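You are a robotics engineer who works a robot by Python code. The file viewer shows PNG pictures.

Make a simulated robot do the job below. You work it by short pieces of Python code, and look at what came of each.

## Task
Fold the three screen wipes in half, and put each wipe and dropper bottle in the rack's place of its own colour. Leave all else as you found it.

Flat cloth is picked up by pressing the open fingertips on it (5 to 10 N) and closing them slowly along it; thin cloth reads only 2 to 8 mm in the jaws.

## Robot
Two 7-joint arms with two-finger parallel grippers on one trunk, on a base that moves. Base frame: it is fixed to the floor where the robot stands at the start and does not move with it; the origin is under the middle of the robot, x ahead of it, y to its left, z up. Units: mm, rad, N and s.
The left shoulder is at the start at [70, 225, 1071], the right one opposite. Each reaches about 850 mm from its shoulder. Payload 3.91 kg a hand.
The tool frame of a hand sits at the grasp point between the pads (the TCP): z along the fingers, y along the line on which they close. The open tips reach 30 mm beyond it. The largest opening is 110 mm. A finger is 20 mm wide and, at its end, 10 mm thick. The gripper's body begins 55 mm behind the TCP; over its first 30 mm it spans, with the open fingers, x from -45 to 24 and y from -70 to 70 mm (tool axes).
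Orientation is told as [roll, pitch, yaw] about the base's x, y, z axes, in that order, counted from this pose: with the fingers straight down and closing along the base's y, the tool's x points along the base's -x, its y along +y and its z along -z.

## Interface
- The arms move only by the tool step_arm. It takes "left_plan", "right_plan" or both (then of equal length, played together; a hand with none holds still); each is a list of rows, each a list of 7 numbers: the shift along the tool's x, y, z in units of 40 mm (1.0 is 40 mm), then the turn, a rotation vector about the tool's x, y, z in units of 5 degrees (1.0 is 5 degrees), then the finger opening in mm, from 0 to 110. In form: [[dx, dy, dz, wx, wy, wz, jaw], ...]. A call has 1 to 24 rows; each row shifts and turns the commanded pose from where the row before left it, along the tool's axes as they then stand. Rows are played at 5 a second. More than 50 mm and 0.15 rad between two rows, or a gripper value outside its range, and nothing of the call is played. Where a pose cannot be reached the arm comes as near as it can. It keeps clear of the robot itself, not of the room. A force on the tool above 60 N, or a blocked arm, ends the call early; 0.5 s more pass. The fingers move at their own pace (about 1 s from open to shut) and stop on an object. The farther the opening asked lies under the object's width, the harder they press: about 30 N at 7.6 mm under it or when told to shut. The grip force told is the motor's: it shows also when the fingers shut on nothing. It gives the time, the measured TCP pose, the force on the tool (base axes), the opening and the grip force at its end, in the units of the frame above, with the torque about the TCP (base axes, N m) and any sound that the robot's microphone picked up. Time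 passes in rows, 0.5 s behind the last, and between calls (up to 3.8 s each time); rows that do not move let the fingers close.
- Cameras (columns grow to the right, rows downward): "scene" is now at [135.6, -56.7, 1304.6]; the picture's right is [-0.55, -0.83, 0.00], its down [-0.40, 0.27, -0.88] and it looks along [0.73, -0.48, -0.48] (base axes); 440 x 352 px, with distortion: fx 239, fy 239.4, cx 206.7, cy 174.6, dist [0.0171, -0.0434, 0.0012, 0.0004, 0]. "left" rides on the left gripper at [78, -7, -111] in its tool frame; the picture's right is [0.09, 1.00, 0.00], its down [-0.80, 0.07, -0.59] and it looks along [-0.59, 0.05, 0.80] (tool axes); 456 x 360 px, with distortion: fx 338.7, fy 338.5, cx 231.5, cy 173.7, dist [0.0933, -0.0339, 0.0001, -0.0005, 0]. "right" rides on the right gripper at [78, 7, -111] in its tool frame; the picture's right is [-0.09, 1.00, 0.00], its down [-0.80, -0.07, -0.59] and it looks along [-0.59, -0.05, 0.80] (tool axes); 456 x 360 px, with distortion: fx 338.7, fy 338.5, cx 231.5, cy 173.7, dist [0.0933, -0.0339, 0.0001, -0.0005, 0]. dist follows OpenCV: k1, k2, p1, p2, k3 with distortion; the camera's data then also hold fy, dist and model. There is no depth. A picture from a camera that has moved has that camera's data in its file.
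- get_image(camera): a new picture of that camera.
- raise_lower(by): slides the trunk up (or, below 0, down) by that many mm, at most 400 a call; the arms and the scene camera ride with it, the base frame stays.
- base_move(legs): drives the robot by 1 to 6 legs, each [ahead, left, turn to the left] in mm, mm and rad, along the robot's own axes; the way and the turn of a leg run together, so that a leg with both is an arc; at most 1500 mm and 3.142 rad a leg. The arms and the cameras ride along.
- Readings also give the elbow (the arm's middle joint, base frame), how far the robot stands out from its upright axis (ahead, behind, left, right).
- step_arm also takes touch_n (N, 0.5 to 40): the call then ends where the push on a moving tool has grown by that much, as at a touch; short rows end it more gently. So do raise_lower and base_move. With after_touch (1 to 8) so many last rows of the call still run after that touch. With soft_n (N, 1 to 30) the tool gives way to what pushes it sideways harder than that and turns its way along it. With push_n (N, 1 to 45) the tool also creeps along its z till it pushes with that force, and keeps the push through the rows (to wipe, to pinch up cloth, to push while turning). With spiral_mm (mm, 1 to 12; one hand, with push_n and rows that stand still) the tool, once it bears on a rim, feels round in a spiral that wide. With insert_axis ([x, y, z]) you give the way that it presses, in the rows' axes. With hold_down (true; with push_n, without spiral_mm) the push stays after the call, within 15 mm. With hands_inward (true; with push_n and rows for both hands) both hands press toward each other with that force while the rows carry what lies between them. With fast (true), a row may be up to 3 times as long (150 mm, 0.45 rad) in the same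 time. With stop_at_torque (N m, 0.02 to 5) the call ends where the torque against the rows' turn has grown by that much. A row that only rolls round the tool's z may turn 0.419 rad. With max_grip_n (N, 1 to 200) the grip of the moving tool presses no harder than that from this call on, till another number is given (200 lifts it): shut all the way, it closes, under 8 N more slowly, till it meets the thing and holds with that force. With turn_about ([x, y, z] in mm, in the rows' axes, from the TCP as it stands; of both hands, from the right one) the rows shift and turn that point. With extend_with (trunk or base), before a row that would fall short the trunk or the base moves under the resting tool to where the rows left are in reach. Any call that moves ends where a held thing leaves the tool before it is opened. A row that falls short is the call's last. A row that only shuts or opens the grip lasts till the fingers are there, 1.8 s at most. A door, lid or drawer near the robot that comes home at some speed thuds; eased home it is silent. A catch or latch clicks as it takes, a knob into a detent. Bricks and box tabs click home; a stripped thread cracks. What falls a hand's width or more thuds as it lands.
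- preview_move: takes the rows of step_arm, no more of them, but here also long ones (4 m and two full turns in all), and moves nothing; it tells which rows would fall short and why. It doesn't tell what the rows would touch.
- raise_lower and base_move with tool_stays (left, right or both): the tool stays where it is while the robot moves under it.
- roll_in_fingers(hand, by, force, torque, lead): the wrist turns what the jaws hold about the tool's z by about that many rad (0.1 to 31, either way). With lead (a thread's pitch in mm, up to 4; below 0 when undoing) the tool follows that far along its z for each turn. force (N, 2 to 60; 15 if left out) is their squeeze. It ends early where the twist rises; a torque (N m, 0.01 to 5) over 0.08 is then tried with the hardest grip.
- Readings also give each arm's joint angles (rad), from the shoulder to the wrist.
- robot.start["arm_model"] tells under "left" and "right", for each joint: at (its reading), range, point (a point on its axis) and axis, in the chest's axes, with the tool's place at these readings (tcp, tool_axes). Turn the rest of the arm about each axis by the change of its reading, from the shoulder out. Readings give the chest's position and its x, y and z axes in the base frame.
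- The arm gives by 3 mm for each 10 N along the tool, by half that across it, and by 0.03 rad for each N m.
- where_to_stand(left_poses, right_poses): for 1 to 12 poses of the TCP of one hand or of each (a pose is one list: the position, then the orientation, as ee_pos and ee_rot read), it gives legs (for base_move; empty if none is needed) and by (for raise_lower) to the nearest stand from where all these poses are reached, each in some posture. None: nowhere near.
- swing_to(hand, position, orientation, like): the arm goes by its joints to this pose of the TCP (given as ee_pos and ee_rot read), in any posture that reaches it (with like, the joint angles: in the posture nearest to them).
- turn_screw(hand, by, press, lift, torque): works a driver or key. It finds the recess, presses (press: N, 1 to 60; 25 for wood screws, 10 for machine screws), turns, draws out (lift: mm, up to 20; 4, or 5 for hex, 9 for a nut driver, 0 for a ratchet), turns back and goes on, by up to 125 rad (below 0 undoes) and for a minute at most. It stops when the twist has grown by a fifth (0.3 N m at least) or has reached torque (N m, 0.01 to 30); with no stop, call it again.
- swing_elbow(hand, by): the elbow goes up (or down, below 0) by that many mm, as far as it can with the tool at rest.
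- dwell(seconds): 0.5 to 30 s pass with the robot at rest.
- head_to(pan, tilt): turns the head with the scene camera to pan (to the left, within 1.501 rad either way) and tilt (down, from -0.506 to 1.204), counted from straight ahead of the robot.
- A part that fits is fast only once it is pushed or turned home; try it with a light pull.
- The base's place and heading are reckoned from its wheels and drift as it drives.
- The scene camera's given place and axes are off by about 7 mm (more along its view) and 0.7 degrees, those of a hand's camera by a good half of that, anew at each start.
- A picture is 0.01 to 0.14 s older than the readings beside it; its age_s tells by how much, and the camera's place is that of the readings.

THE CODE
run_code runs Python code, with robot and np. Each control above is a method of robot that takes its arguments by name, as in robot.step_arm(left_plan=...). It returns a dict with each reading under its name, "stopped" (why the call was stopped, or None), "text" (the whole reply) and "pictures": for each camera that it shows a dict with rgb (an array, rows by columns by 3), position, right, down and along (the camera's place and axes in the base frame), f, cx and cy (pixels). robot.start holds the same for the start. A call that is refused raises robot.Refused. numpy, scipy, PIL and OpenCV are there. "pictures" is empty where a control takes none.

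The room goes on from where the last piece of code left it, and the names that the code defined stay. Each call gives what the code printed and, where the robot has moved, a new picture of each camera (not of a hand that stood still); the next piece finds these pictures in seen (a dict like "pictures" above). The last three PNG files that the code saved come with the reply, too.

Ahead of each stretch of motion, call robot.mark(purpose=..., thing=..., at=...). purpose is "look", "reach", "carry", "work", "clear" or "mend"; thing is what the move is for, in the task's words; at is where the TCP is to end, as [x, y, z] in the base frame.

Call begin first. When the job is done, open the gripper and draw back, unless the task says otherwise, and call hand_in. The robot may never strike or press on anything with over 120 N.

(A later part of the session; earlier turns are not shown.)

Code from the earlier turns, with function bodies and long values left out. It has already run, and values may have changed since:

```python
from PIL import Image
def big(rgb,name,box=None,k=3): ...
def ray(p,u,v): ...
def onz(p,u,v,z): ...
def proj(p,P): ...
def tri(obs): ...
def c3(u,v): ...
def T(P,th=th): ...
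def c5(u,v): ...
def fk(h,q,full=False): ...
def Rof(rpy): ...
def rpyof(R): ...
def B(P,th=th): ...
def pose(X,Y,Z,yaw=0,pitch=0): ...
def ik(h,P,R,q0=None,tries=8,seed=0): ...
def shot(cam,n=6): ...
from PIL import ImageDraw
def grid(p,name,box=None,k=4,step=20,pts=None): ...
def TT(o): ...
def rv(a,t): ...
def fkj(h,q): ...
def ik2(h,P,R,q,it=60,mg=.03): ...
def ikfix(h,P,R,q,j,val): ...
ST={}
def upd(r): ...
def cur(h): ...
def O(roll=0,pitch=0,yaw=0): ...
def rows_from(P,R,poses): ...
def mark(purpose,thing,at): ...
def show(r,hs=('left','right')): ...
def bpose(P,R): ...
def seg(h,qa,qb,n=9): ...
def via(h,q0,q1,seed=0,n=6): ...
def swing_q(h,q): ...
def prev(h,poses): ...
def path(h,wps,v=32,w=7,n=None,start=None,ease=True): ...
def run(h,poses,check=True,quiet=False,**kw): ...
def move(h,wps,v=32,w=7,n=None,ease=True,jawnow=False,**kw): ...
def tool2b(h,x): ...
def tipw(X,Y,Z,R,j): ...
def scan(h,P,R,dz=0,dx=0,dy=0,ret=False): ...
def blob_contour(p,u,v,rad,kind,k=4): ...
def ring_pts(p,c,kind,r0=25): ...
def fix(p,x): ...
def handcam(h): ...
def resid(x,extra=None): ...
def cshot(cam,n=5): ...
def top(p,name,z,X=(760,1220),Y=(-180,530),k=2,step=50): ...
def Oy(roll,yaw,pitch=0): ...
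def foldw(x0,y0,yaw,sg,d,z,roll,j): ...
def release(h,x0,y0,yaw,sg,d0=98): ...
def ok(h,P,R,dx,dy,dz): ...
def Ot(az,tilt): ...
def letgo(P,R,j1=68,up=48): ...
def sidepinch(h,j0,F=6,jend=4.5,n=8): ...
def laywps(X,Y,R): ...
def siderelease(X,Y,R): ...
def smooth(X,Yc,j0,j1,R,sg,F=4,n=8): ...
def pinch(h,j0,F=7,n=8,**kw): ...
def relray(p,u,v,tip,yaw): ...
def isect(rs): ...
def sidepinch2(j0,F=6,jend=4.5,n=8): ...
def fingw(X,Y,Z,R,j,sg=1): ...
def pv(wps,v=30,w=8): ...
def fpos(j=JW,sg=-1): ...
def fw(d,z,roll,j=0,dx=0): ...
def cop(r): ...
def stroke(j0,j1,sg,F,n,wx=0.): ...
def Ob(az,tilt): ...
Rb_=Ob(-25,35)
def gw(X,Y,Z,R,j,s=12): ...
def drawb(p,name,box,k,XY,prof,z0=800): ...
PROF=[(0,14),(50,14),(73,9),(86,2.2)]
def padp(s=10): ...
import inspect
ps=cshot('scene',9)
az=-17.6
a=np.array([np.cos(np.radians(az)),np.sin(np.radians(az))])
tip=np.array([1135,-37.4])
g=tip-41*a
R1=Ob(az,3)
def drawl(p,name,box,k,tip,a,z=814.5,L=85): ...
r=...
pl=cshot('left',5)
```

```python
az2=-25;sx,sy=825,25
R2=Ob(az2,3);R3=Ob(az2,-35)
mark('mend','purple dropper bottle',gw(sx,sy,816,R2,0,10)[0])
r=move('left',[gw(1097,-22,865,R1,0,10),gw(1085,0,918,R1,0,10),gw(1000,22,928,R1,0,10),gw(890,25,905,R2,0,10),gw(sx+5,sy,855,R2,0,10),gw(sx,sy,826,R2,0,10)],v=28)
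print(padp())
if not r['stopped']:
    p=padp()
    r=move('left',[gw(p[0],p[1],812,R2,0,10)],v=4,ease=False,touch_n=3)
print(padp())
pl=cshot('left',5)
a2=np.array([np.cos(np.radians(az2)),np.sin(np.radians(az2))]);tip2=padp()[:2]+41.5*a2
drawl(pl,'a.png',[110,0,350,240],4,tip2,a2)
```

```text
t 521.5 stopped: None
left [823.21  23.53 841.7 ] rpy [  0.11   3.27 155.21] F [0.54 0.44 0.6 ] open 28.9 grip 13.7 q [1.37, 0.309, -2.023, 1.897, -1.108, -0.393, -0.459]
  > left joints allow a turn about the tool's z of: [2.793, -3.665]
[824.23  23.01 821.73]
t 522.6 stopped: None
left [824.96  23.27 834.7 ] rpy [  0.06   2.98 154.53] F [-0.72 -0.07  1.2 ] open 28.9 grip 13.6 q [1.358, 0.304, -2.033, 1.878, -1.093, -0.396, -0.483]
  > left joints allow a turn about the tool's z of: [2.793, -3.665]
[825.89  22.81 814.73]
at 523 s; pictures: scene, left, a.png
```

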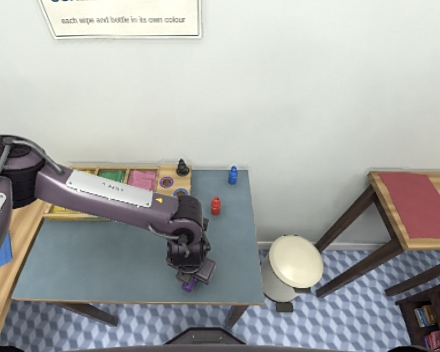

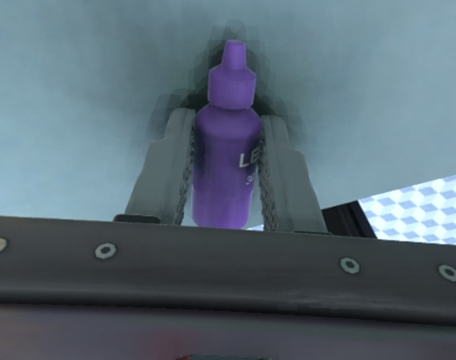

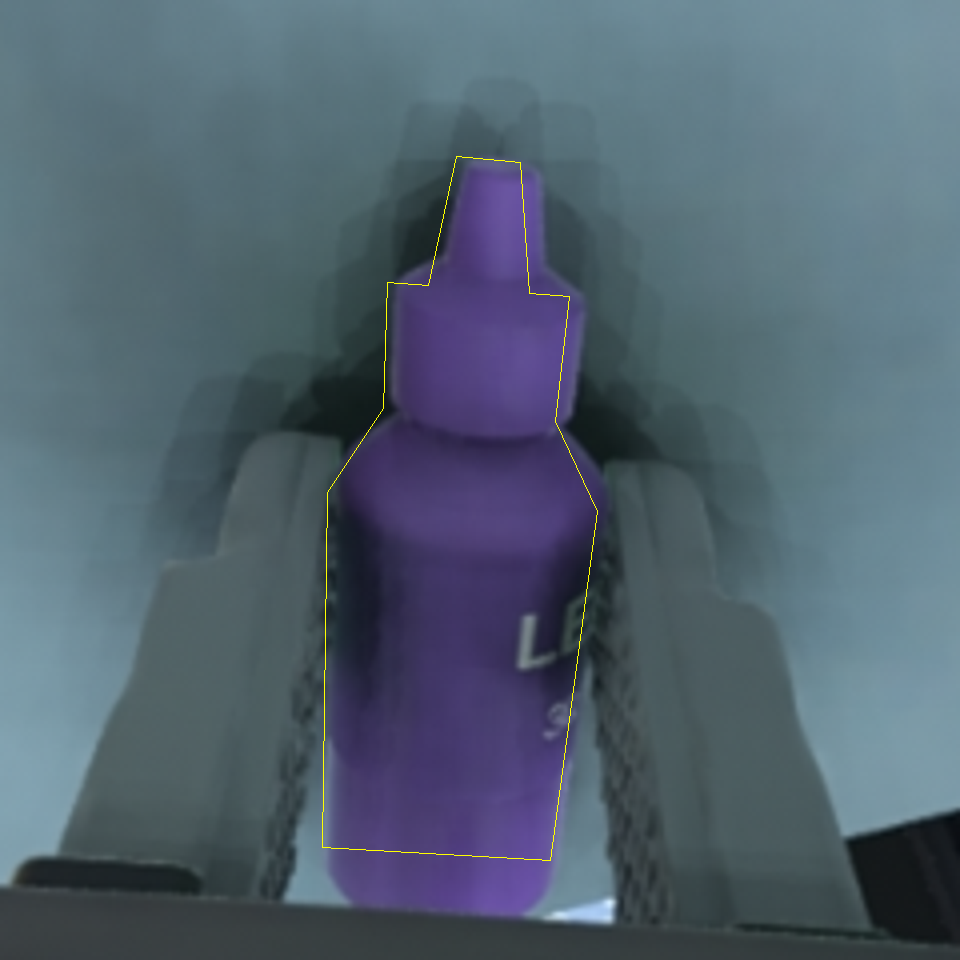

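```python
p=padp();q=p[:2]+2.5*a2
mark('mend','purple dropper bottle',gw(q[0],q[1],817.5,R3,42,10)[0])
r=robot.step_arm(left_plan=[[0,0,0,0,0,0,42.]]);upd(r);ST['left_jaw']=42
r=move('left',[gw(p[0],p[1],820,Ob(az2,-15),42,10),gw(q[0],q[1],818,R3,42,10)],v=20,w=5.5)
print(padp())
pl=cshot('left',5);drawl(pl,'a.png',[110,0,350,240],4,tip2,a2)
```

```text
t 526.1 stopped: None
left [838.64  15.97 835.8 ] rpy [ -0.11 -35.18 155.33] F [0.2  0.55 0.4 ] open 41.9 grip 0.1 q [1.419, -0.14, -2.239, 1.175, -1.314, 0.576, -0.738]
  > left joints allow a turn about the tool's z of: [2.443, -3.84]
[828.19  20.82 819.45]
at 526 s; pictures: scene, left, a.png
```

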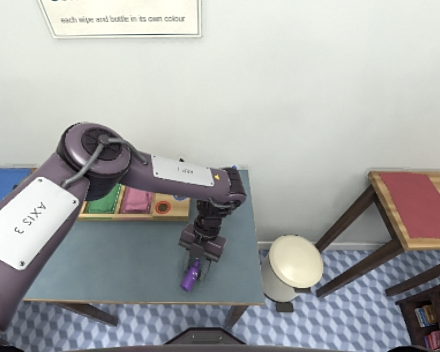

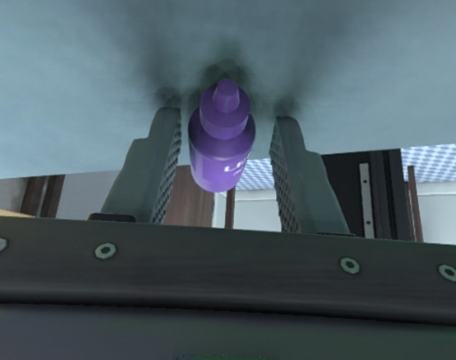

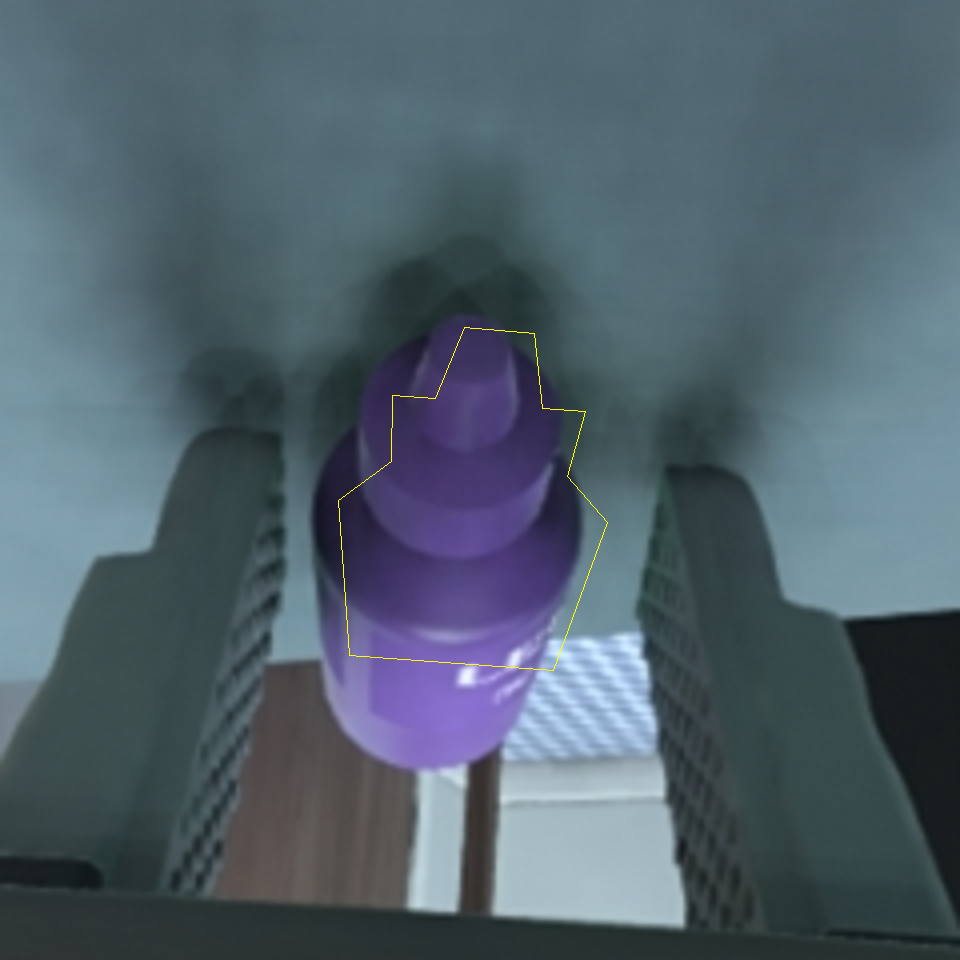

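```python
n2=np.array([-a2[1],a2[0]]);qq=padp()[:2]+2.0*n2
ps_=[gw(qq[0],qq[1],817,R3,42,10),gw(qq[0],qq[1],817,R3,42,10),gw(qq[0],qq[1],817,R3,0,10)]
r=run('left',ps_,max_grip_n=15)
print(padp())
pl=cshot('left',5);drawl(pl,'a.png',[110,0,350,240],4,tip2+1.5*n2,a2)
```

```text
t 527.8 stopped: None
left [840.52  17.62 832.8 ] rpy [  0.11 -34.95 154.7 ] F [ 0.42 -0.04  0.3 ] open 28.8 grip 14.4 q [1.419, -0.138, -2.241, 1.178, -1.309, 0.569, -0.745]
  > left joints allow a turn about the tool's z of: [2.443, -3.84]
[830.14  22.49 816.41]
at 528 s; pictures: scene, left, a.png
```

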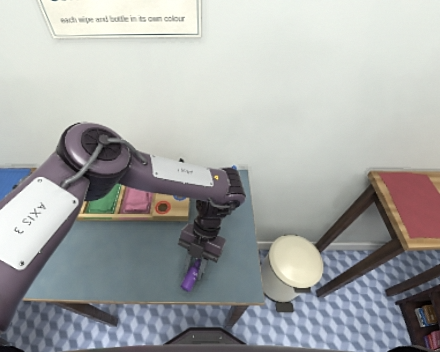

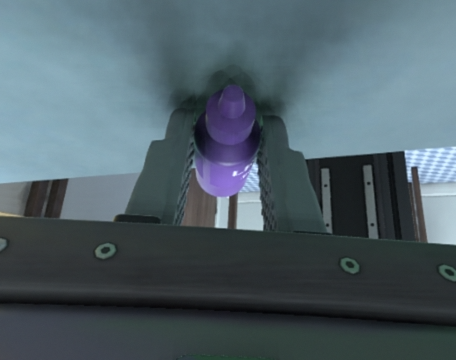

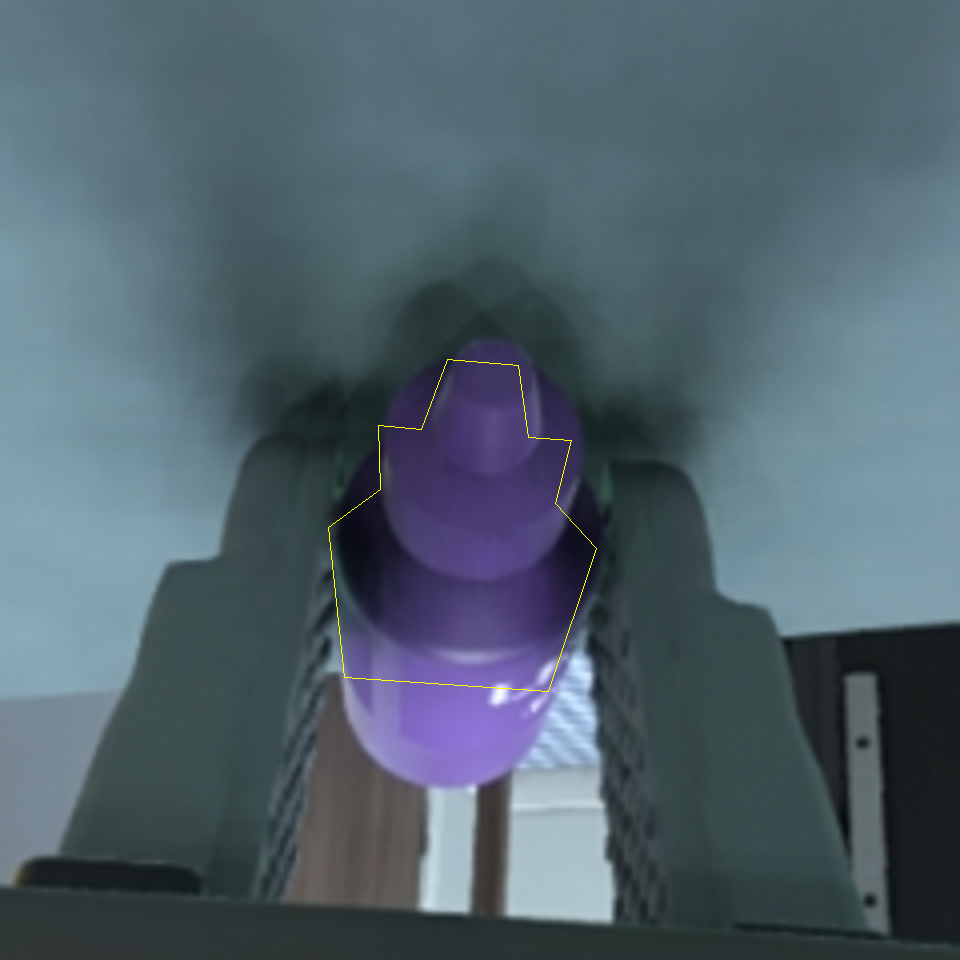

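```python
P,R=cur('left')
base=np.array([*(tip2+1.2*n2-85*a2),814.7]);bt=R.T@(base-P);at_=R.T@np.array([*a2,0])
R4=Ob(-25,55);print(R4@at_, R4@(bt-np.array([0,0,20])))
o4=R4@(bt-np.array([0,0,20]))
hx,hy=np.array([1119.5,123.3])-o4[:2]
mark('carry','purple dropper bottle',gw(hx,hy,859,R4,0,10)[0])
wps=[gw(833,23,850,Ob(-25,-31),0,10),gw(875,42,905,Ob(-25,0),0,10),gw(965,88,935,Ob(-25,35),0,10),gw(1070,118,925,Ob(-25,53),0,10),gw(hx,hy,903,R4,0,10)]
r=move('left',wps,v=28,w=6.5)
def bnow():
    P,R=cur('left');return P+R@bt,R@at_
print(padp(),bnow())
pl=cshot('left',7)
def drawh(p,name,box,k,hole,zh=834):
    im=Image.fromarray(p['rgb']).crop(tuple(box)).resize(((box[2]-box[0])*k,(box[3]-box[1])*k),Image.BICUBIC);d=ImageDraw.Draw(im)
    t=np.linspace(0,2*np.pi,50);b,u=bnow();e1=np.cross(u,[0,1,0]);e1/=np.linalg.norm(e1);e2=np.cross(u,e1)
    for h,r_ in [(0,14.7),(50,14.7),(73,9),(85,3.2)]:
        q=(proj(p,[B(b+h*u+r_*(np.cos(s)*e1+np.sin(s)*e2)) for s in t])+.5-np.array(box[:2]))*k;d.line([tuple(x) for x in q],fill='yellow')
    for r_ in (16.5,24.5):
        q=(proj(p,[B([hole[0]+r_*np.cos(s),hole[1]+r_*np.sin(s),zh]) for s in t])+.5-np.array(box[:2]))*k;d.line([tuple(x) for x in q],fill='cyan')
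    im.save(name)
drawh(pl,'a.png',[150,65,310,235],6,(1119.5,123.3))
```

```text
[0. 0. 1.] [  1.3   -1.15 -47.49]
t 532.8 stopped: None
left [1100.51  133.5   913.1 ] rpy [  0.29  54.89 155.33] F [-0.91  0.16 -1.4 ] open 28.7 grip 14.0 q [1.4, 0.829, -2.126, 1.698, 0.082, -0.438, -1.503]
  > left joints allow a turn about the tool's z of: [1.745, -6.109]
[1115.33  126.58  901.6 ] (array([1116.5 ,  125.35,  854.11]), array([0.01, 0.01, 1.  ]))
at 533 s; pictures: scene, left, a.png
```

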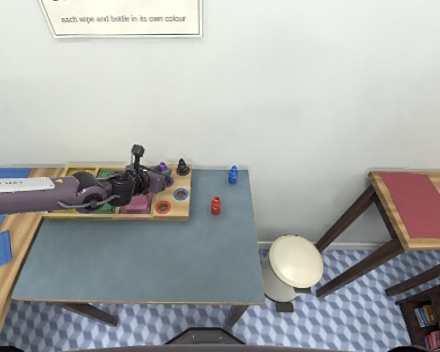

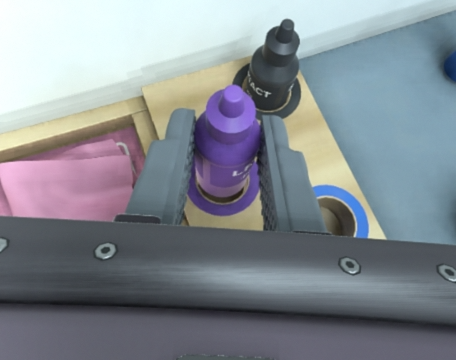

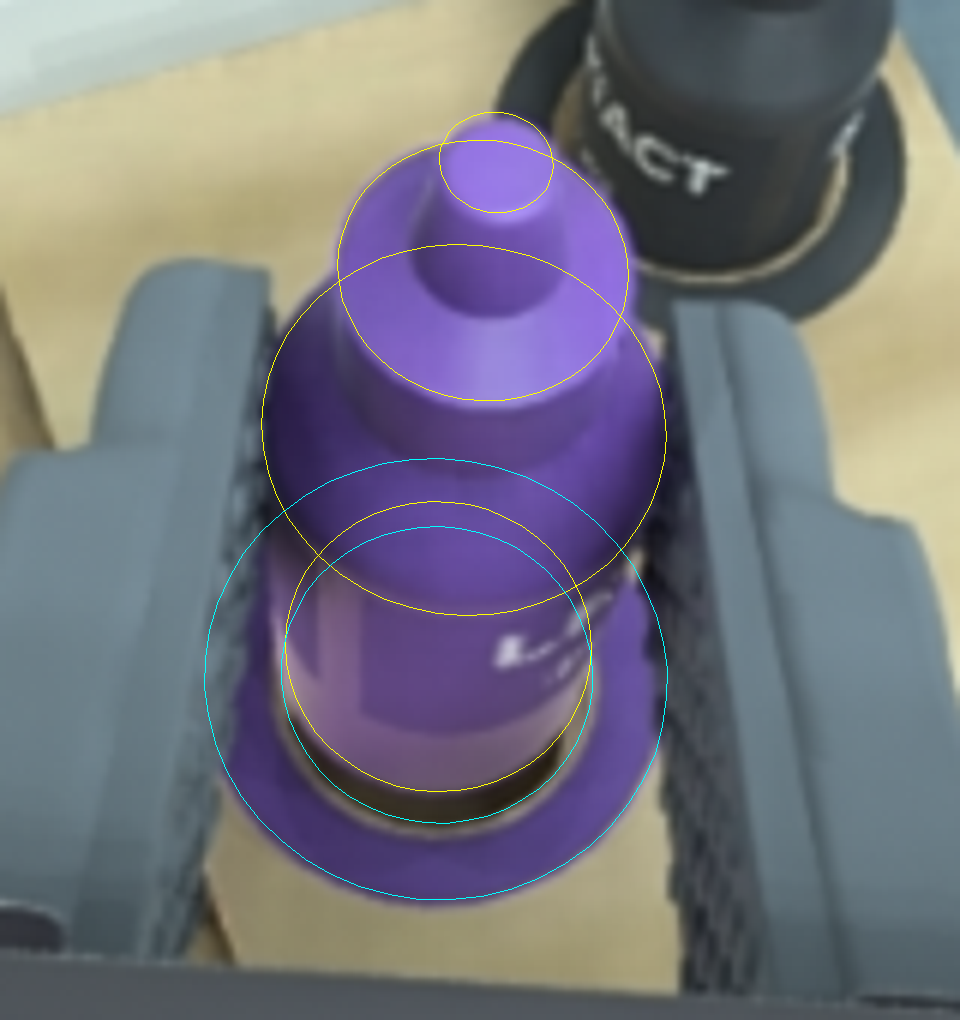

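```python
b,u=bnow();p=padp();t=p[:2]+np.array([1119.0,123.4])-b[:2]
r=move('left',[gw(t[0],t[1],889,R4,0,10),gw(t[0],t[1],850,R4,0,10)],v=5,ease=False,touch_n=5)
print(padp(),bnow())
pl=cshot('left',7);drawh(pl,'a.png',[150,65,310,235],6,(1119,123.4))
```

```text
t 534.5 stopped: stopped in row 6 (left hand): the force on the tool changed by as much as was asked; the commanded pose now lies on the row's line, as far along as the tool got
left [1104.54  131.24  894.8 ] rpy [ -0.11  55.18 154.99] F [0.57 0.72 0.1 ] open 28.7 grip 14.3 q [1.356, 0.792, -2.129, 1.639, 0.126, -0.429, -1.517]
  > left joints allow a turn about the tool's z of: [1.745, -6.283]
  > stopped in row 6 (left hand): the force on the tool changed by as much as was asked; the commanded pose now lies on the row's line, as far along as the tool got
[1119.43  124.33  883.38] (array([1120.89,  123.17,  835.89]), array([-0.,  0.,  1.]))
at 534 s; pictures: scene, left, a.png
```

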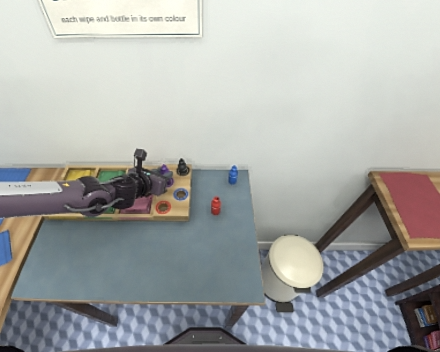

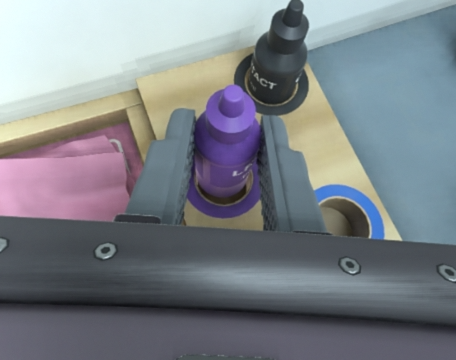

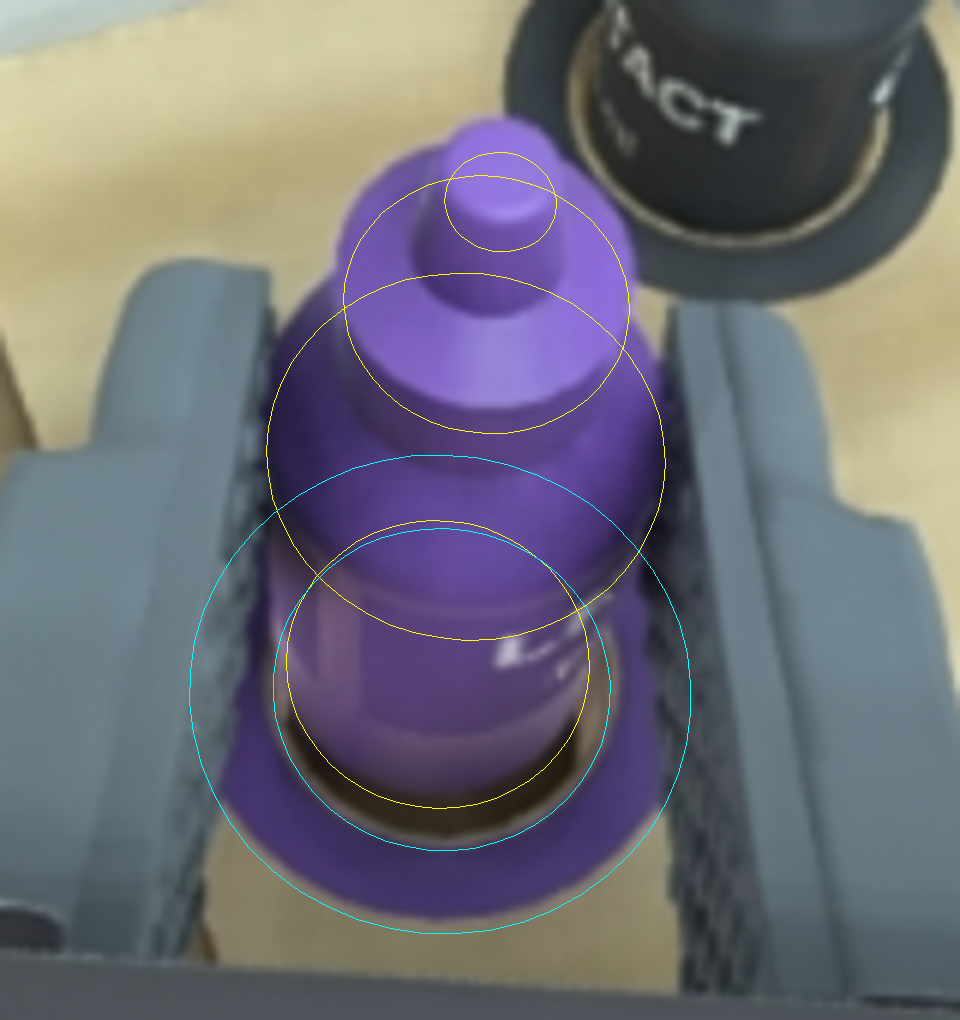

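```python
p=padp();P,R=cur('left');t=p[:2]+np.array([-2.2,0.6])
r=move('left',[gw(t[0],t[1],p[2]-1,R,0,10),gw(t[0],t[1],850,R,0,10)],v=4.5,ease=False,touch_n=6)
print(padp(),bnow())
pl=cshot('left',7);drawh(pl,'a.png',[150,65,310,235],6,(1119,123.4))
```

```text
t 536.8 stopped: stopped in row 8 (left hand): the force on the tool changed by as much as was asked; the commanded pose now lies on the row's line, as far along as the tool got
left [1102.1  131.7  873.5] rpy [ -0.17  55.29 154.99] F [-0.2   0.09  0.4 ] open 28.7 grip 14.0 q [1.302, 0.763, -2.135, 1.587, 0.178, -0.417, -1.536]
  > left joints allow a turn about the tool's z of: [1.745, -6.283]
  > stopped in row 8 (left hand): the force on the tool changed by as much as was asked; the commanded pose now lies on the row's line, as far along as the tool got
[1117.02  124.81  862.11] (array([1118.58,  123.63,  814.63]), array([-0.,  0.,  1.]))
at 537 s; pictures: scene, left, a.png
```

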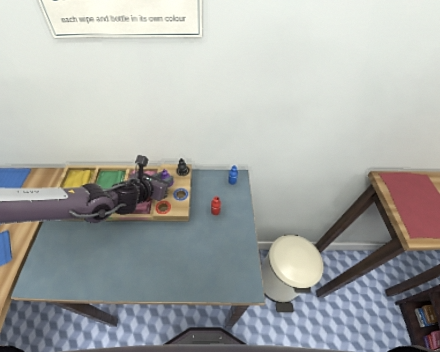

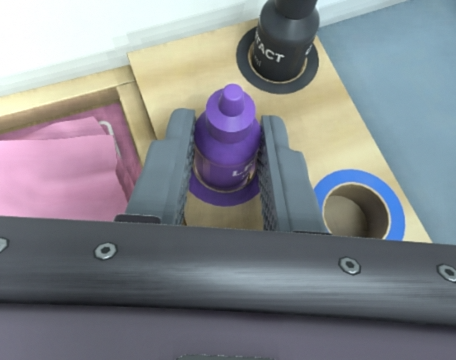

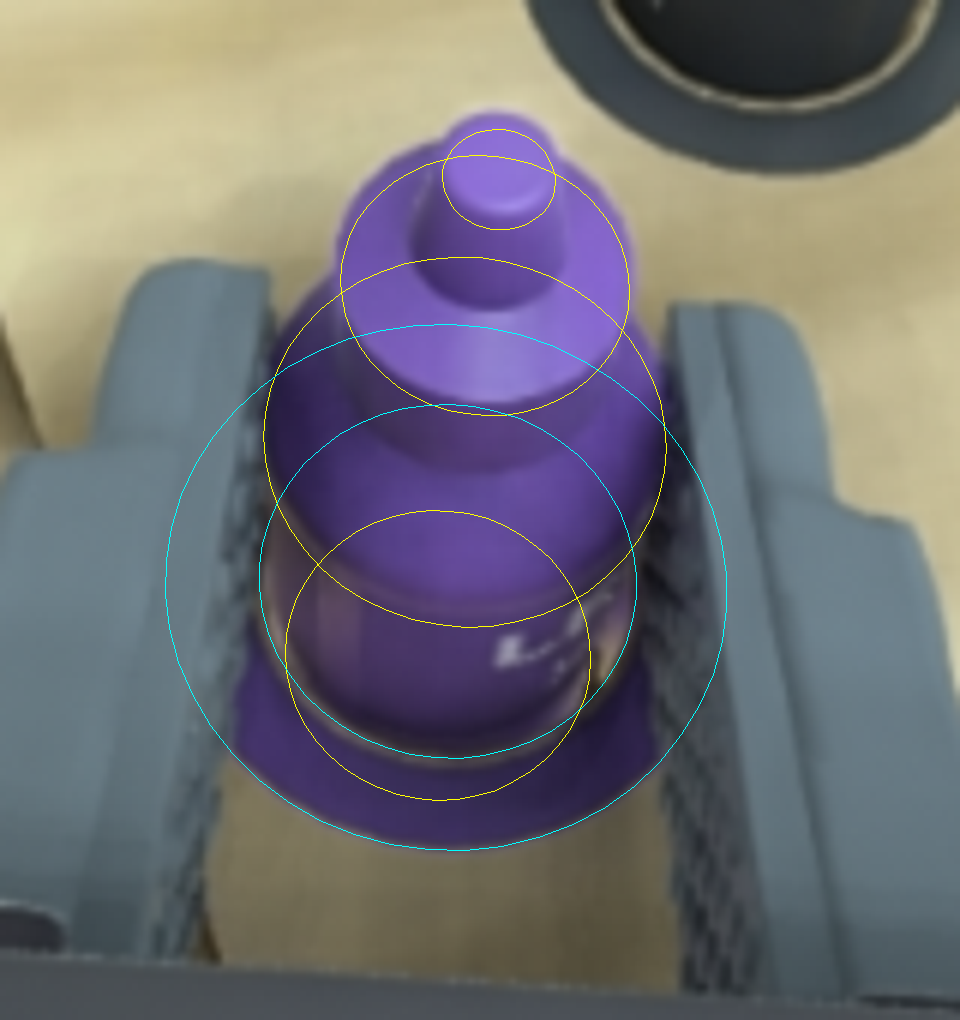

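```python
top(pl,'b.png',834,X=(1030,1110),Y=(30,110),k=10,step=10)
p=padp();P,R=cur('left')
mark('clear','purple dropper bottle',gw(p[0]-15,p[1]+7,935,R,46,10)[0])
r=robot.step_arm(left_plan=[[0,0,0,0,0,0,46.]]);upd(r);ST['left_jaw']=46
X,Y=1147-1.6,-105+1.2
mark('reach','blue dropper bottle',gw(X,Y,846,Rb_,46,10)[0])
r=move('left',[gw(p[0]-8,p[1]+4,892,R,46,10),gw(p[0]-18,p[1]+2,940,Ob(-25,52),46,10),gw(1112,30,960,Ob(-25,43),46,10),gw(X-8,Y+22,950,Rb_,46,10),gw(X,Y,915,Rb_,46,10)],v=28)
print(padp())
pl=cshot('left',5)
drawb(pl,'a.png',np.array([130,40,330,240]),5,[(1147,-105)],PROF)
```

```text
t 541.3 stopped: None
left [1133.97 -101.88  930.2 ] rpy [  0.06  35.18 154.99] F [-0.11 -0.34 -0.3 ] open 45.9 grip 0.1 q [1.433, 0.035, -1.852, 1.094, -0.742, -0.347, -1.018]
  > left joints allow a turn about the tool's z of: [2.618, -4.363]
[1144.4  -106.77  913.85]
at 541 s; pictures: scene, left, b.png, a.png
```

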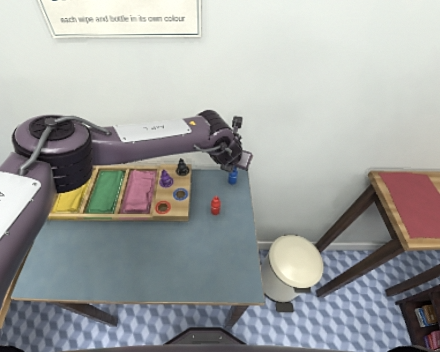

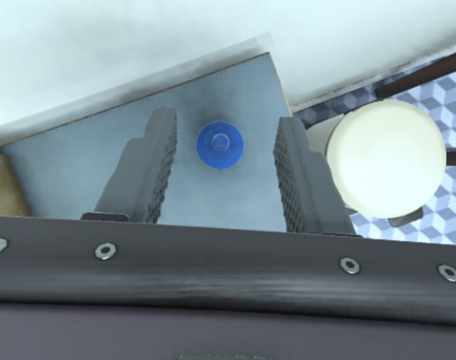

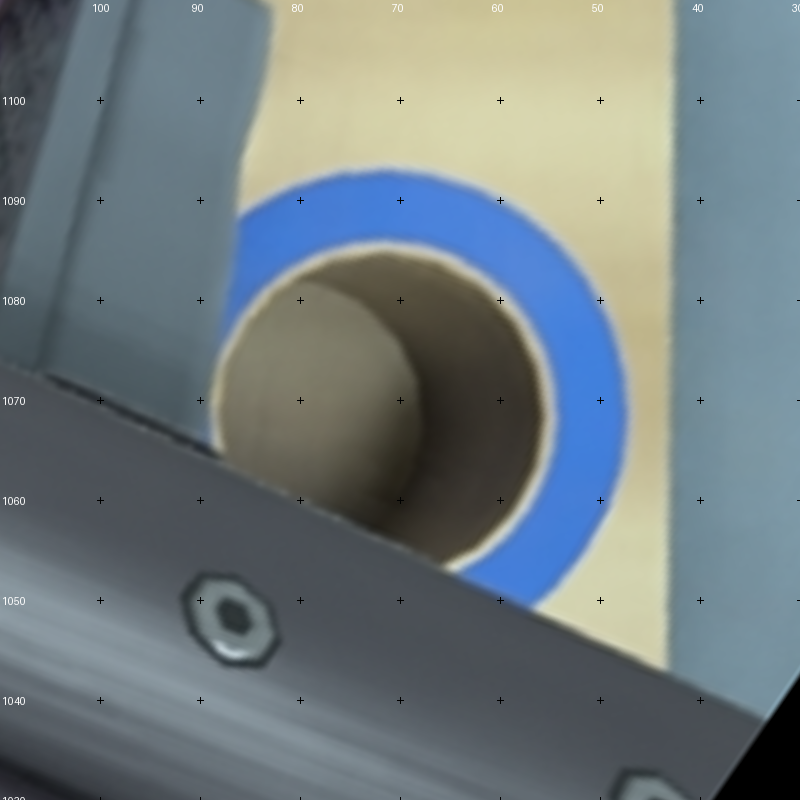

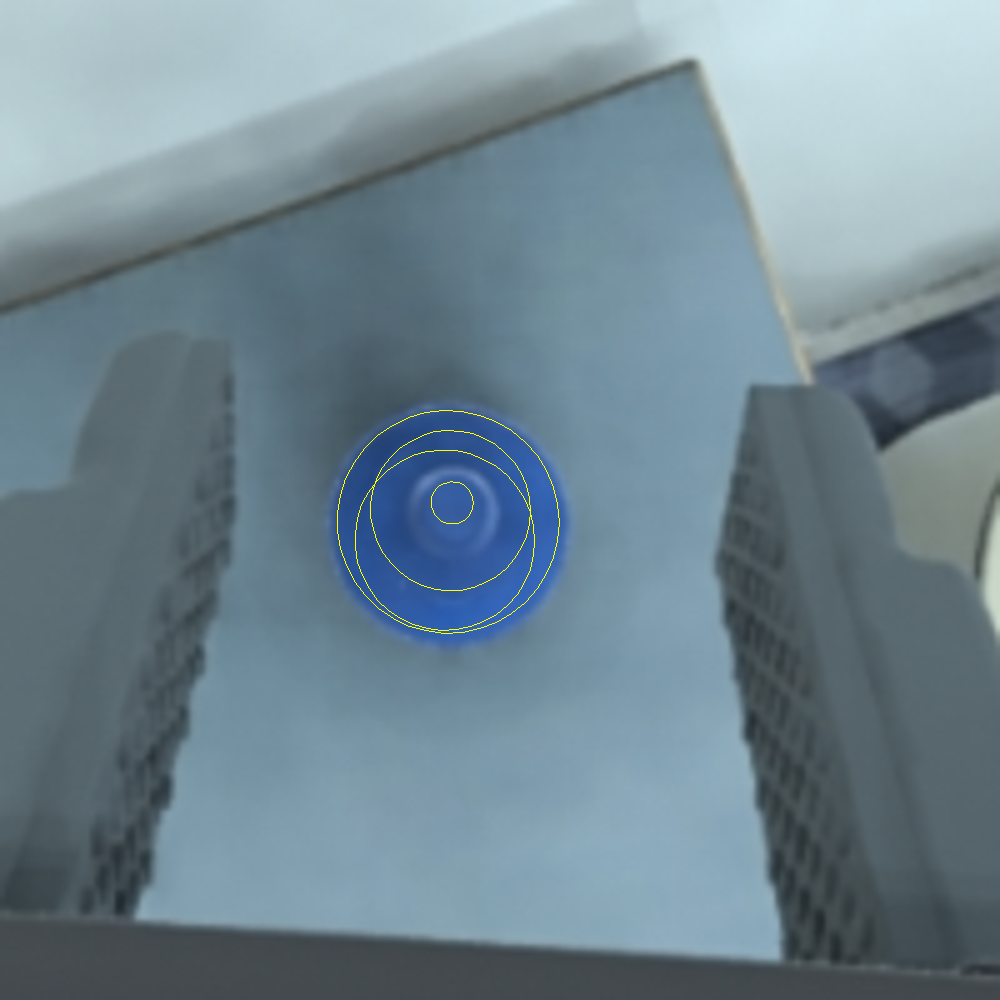

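```python
X,Y=1145.2,-103.9
r=move('left',[gw(X,Y,885,Rb_,46,10),gw(X,Y,845,Rb_,46,10)],v=16)
print(padp())
if not r['stopped'] and np.linalg.norm(padp()[:2]-[X,Y])<4:
    r=robot.step_arm(left_plan=[[0,0,0,0,0,0,0.]],max_grip_n=15);ST['left_jaw']=0;show(r,['left'])
print(padp())
pl=cshot('left',7)
P,R=cur('left')
bt=R.T@(np.array([1146.5,-105.1,800])-P);at_=R.T@np.array([0,0,1.])
drawh(pl,'a.png',[150,65,310,235],6,(0,0))
```

```text
t 543.3 stopped: None
left [1135.01  -97.3   861.5 ] rpy [ -0.06  34.95 154.81] F [-0.25  0.31  0.3 ] open 45.9 grip 0.1 q [1.311, -0.019, -1.927, 0.944, -0.6, -0.326, -1.096]
  > left joints allow a turn about the tool's z of: [2.443, -3.84]
[1145.38 -102.15  845.11]
t 544.8 stopped: None
left [1133.8   -97.24  861.9 ] rpy [  0.    34.55 154.81] F [ 0.46 -0.4   1.1 ] open 28.7 grip 14.7 q [1.311, -0.024, -1.925, 0.934, -0.607, -0.319, -1.098]
  > left joints allow a turn about the tool's z of: [2.443, -3.84]
[1144.07 -102.07  845.43]
at 545 s; pictures: scene, left, a.png
```

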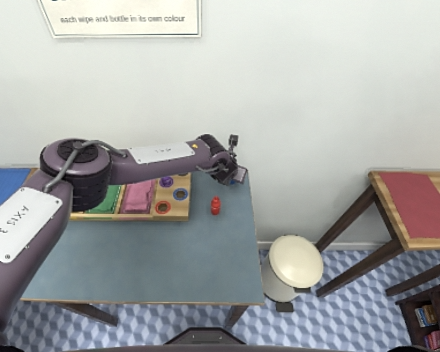

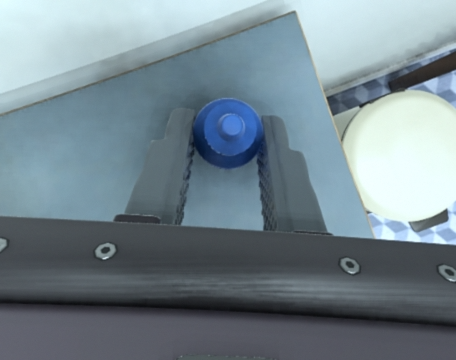

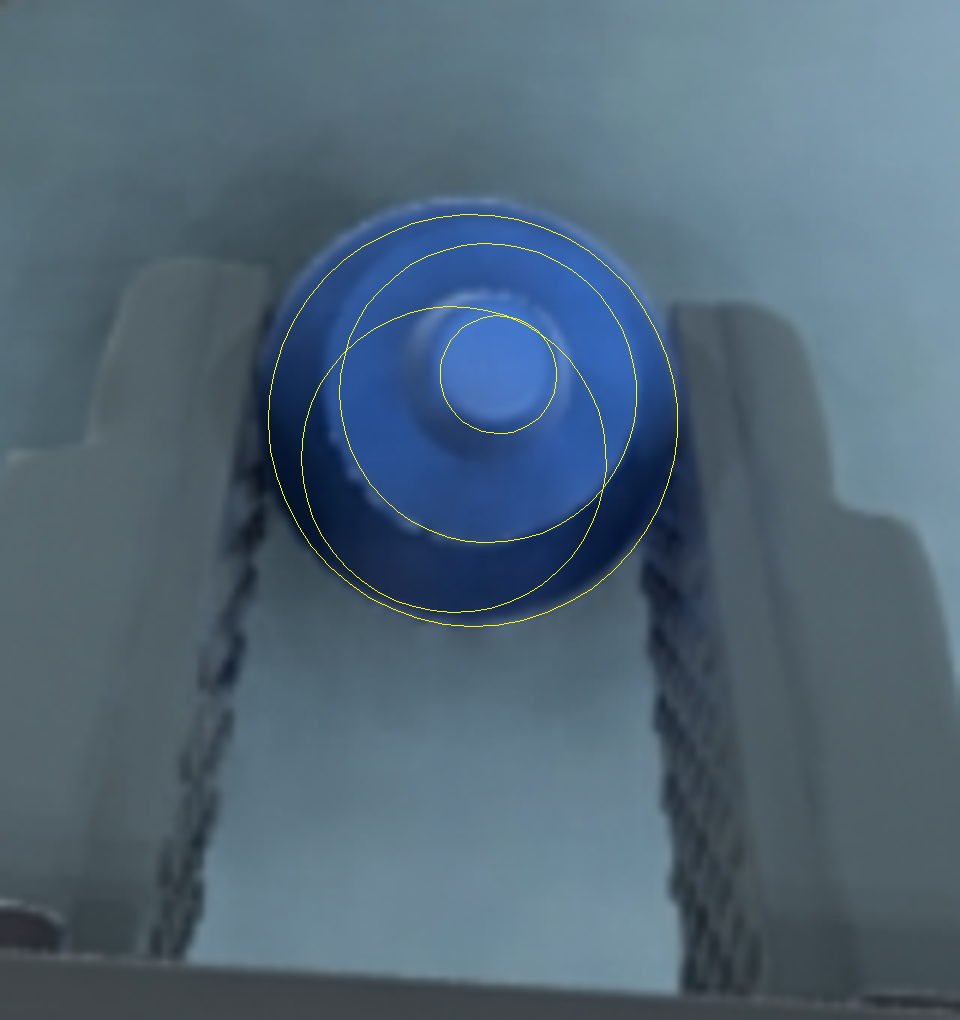

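```python
bt=R.T@(np.array([1147.4,-105.0,800])-P)
from scipy.spatial.transform import Rotation as Rot
Rk=R.copy()
o=Rk@(bt-np.array([0,0,20]));print(o)
H=np.array([1068.8,71.6]);hx,hy=H-o[:2]
mark('carry','blue dropper bottle',gw(hx,hy,858,Rk,0,10)[0])
p=padp()
r=move('left',[gw(p[0]-2,p[1]+3,880,Rk,0,10),gw(p[0]-20,p[1]+45,922,Rk,0,10),gw(hx+10,hy-30,920,Rk,0,10),gw(hx,hy,892,Rk,0,10)],v=26)
print(padp(),bnow())
pl=cshot('left',7);drawh(pl,'a.png',[150,65,310,235],6,H)
```

```text
[  3.33  -2.93 -45.43]
t 548.0 stopped: None
left [1055.89   77.74  907.  ] rpy [ -0.11  34.43 154.76] F [-0.06  0.08 -0.2 ] open 28.7 grip 14.8 q [1.457, 0.658, -1.974, 1.726, -0.565, -0.473, -1.138]
  > left joints allow a turn about the tool's z of: [2.269, -6.283]
[1066.14   72.95  890.5 ] (array([1069.42,   70.13,  845.07]), array([ 0., -0.,  1.]))
at 548 s; pictures: scene, left, a.png
```

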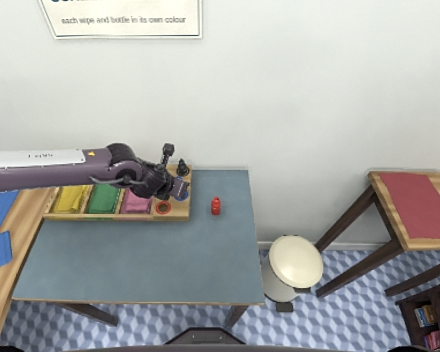

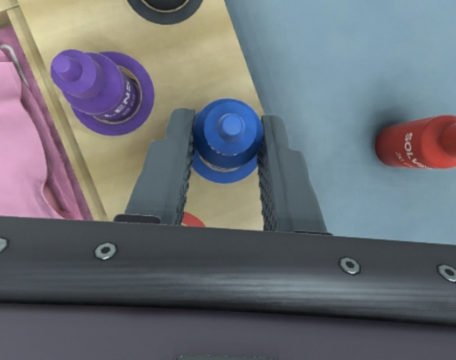

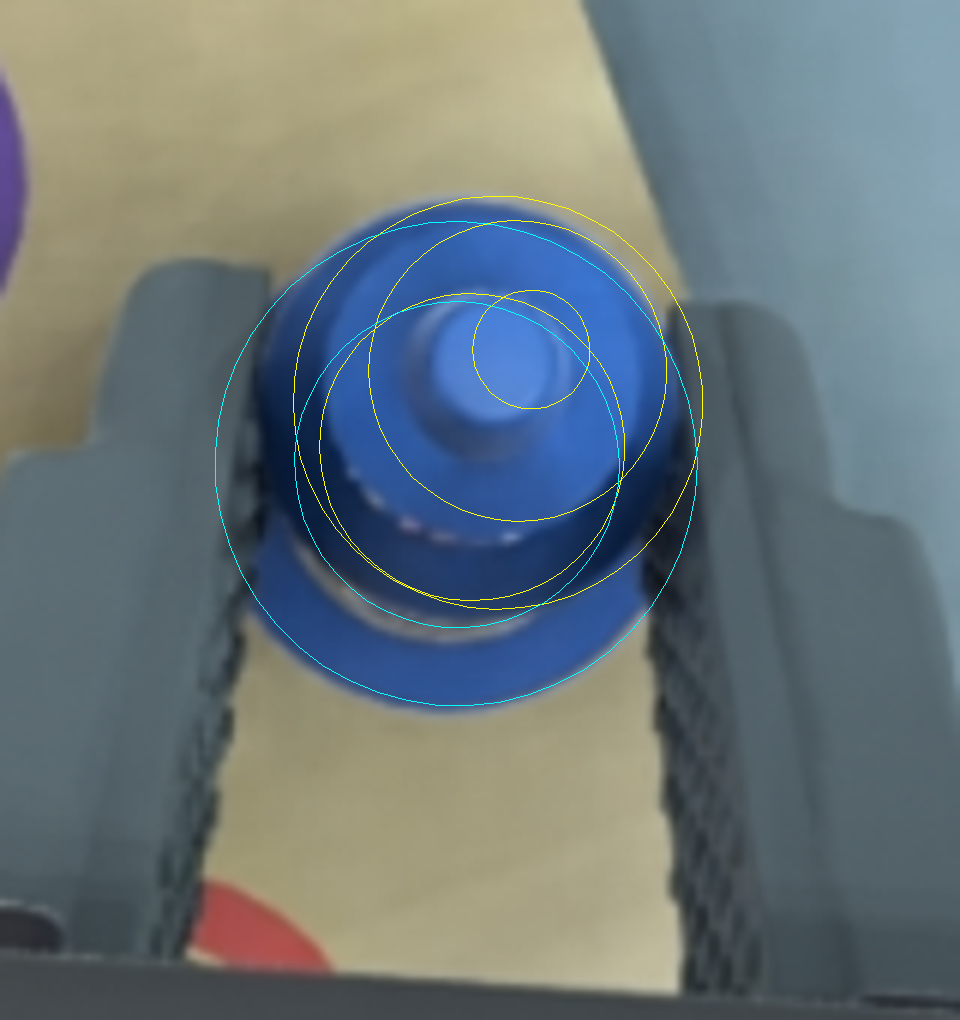

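```python
p=padp();P,R=cur('left');t=p[:2]+np.array([-1.4,0.2])
r=move('left',[gw(t[0],t[1],p[2]-5,R,0,10),gw(t[0],t[1],848,R,0,10)],v=4.5,ease=False,touch_n=6)
print(padp(),bnow())
pl=cshot('left',7);drawh(pl,'a.png',[150,65,310,235],6,H)
```

```text
t 550.5 stopped: stopped in row 10 (left hand): the force on the tool changed by as much as was asked; the commanded pose now lies on the row's line, as far along as the tool got
left [1056.08   78.14  874.2 ] rpy [ -0.29  34.78 154.76] F [-0.9   0.95 -0.7 ] open 28.7 grip 14.5 q [1.424, 0.627, -2.028, 1.676, -0.476, -0.476, -1.166]
  > left joints allow a turn about the tool's z of: [2.094, -6.283]
  > stopped in row 10 (left hand): the force on the tool changed by as much as was asked; the commanded pose now lies on the row's line, as far along as the tool got
[1066.44   73.37  857.77] (array([1070.02,   70.54,  812.36]), array([-0.01, -0.  ,  1.  ]))
at 550 s; pictures: scene, left, a.png
```

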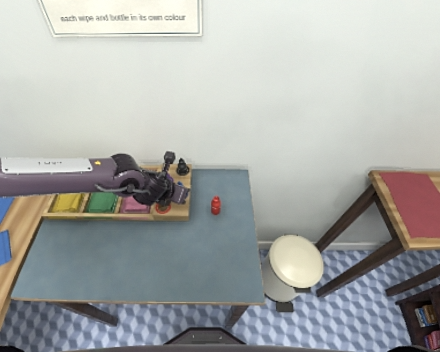

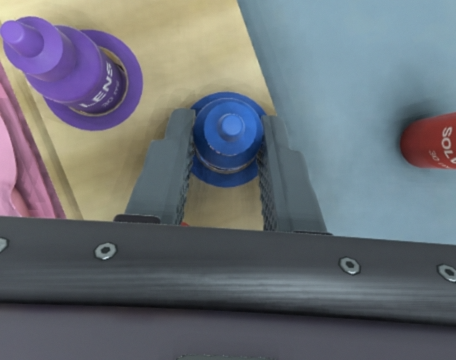

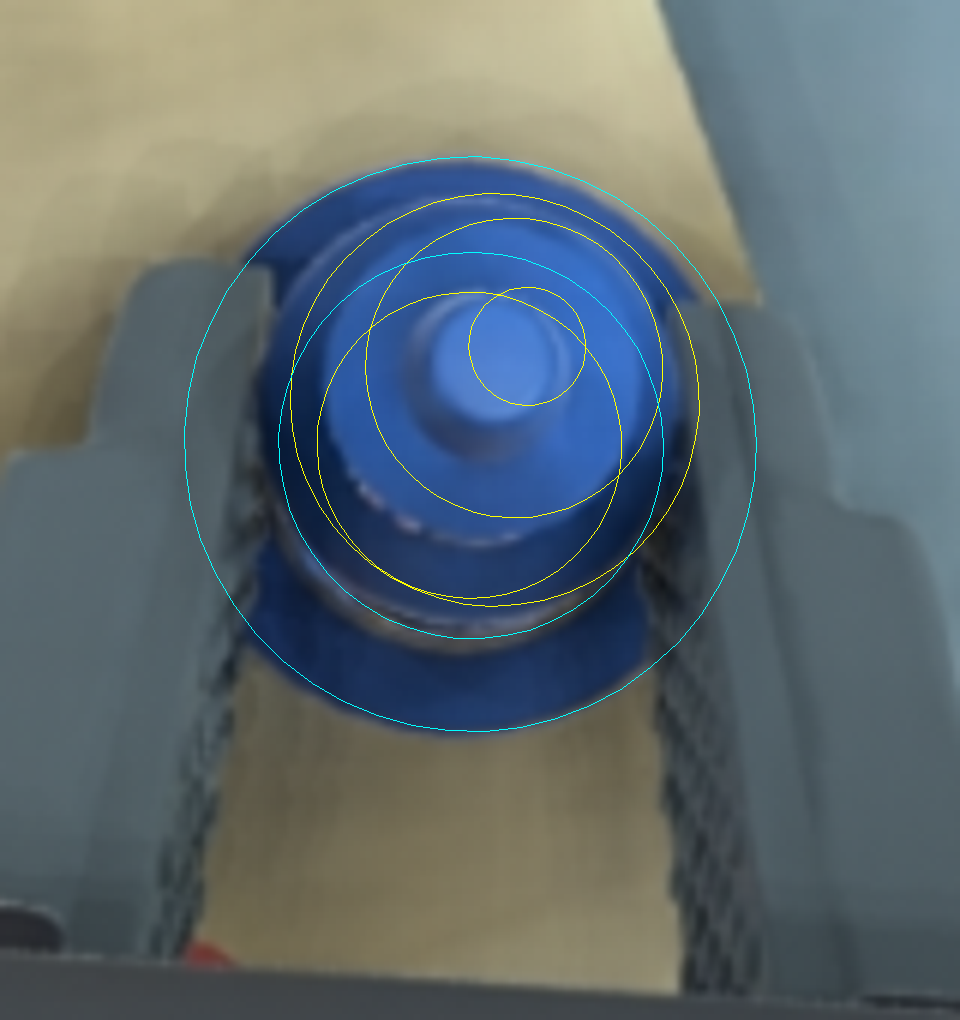

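```python
p=padp();P,R=cur('left')
mark('clear','blue dropper bottle',gw(p[0]-15,p[1]+3,935,R,46,10)[0])
r=robot.step_arm(left_plan=[[0,0,0,0,0,0,46.]]);upd(r);ST['left_jaw']=46
X,Y=1025-1.4,-41+1.2
mark('reach','red dropper bottle',gw(X,Y,846,Rb_,46,10)[0])
r=move('left',[gw(p[0]-5,p[1]+2,892,R,46,10),gw(p[0]-18,p[1]-6,938,Rb_,46,10),gw(X+3,Y+24,945,Rb_,46,10),gw(X,Y,915,Rb_,46,10)],v=26)
print(padp())
pl=cshot('left',5)
drawb(pl,'a.png',np.array([130,40,330,240]),5,[(1025,-41)],PROF)
```

```text
t 554.0 stopped: None
left [1015.12  -36.14  932.5 ] rpy [  0.29  35.07 154.99] F [-0.72 -0.07  0.4 ] open 45.8 grip 0.0 q [1.482, 0.374, -1.892, 1.754, -0.801, -0.609, -0.806]
  > left joints allow a turn about the tool's z of: [2.793, -6.283]
[1025.49  -41.09  916.13]
at 554 s; pictures: scene, left, a.png
```

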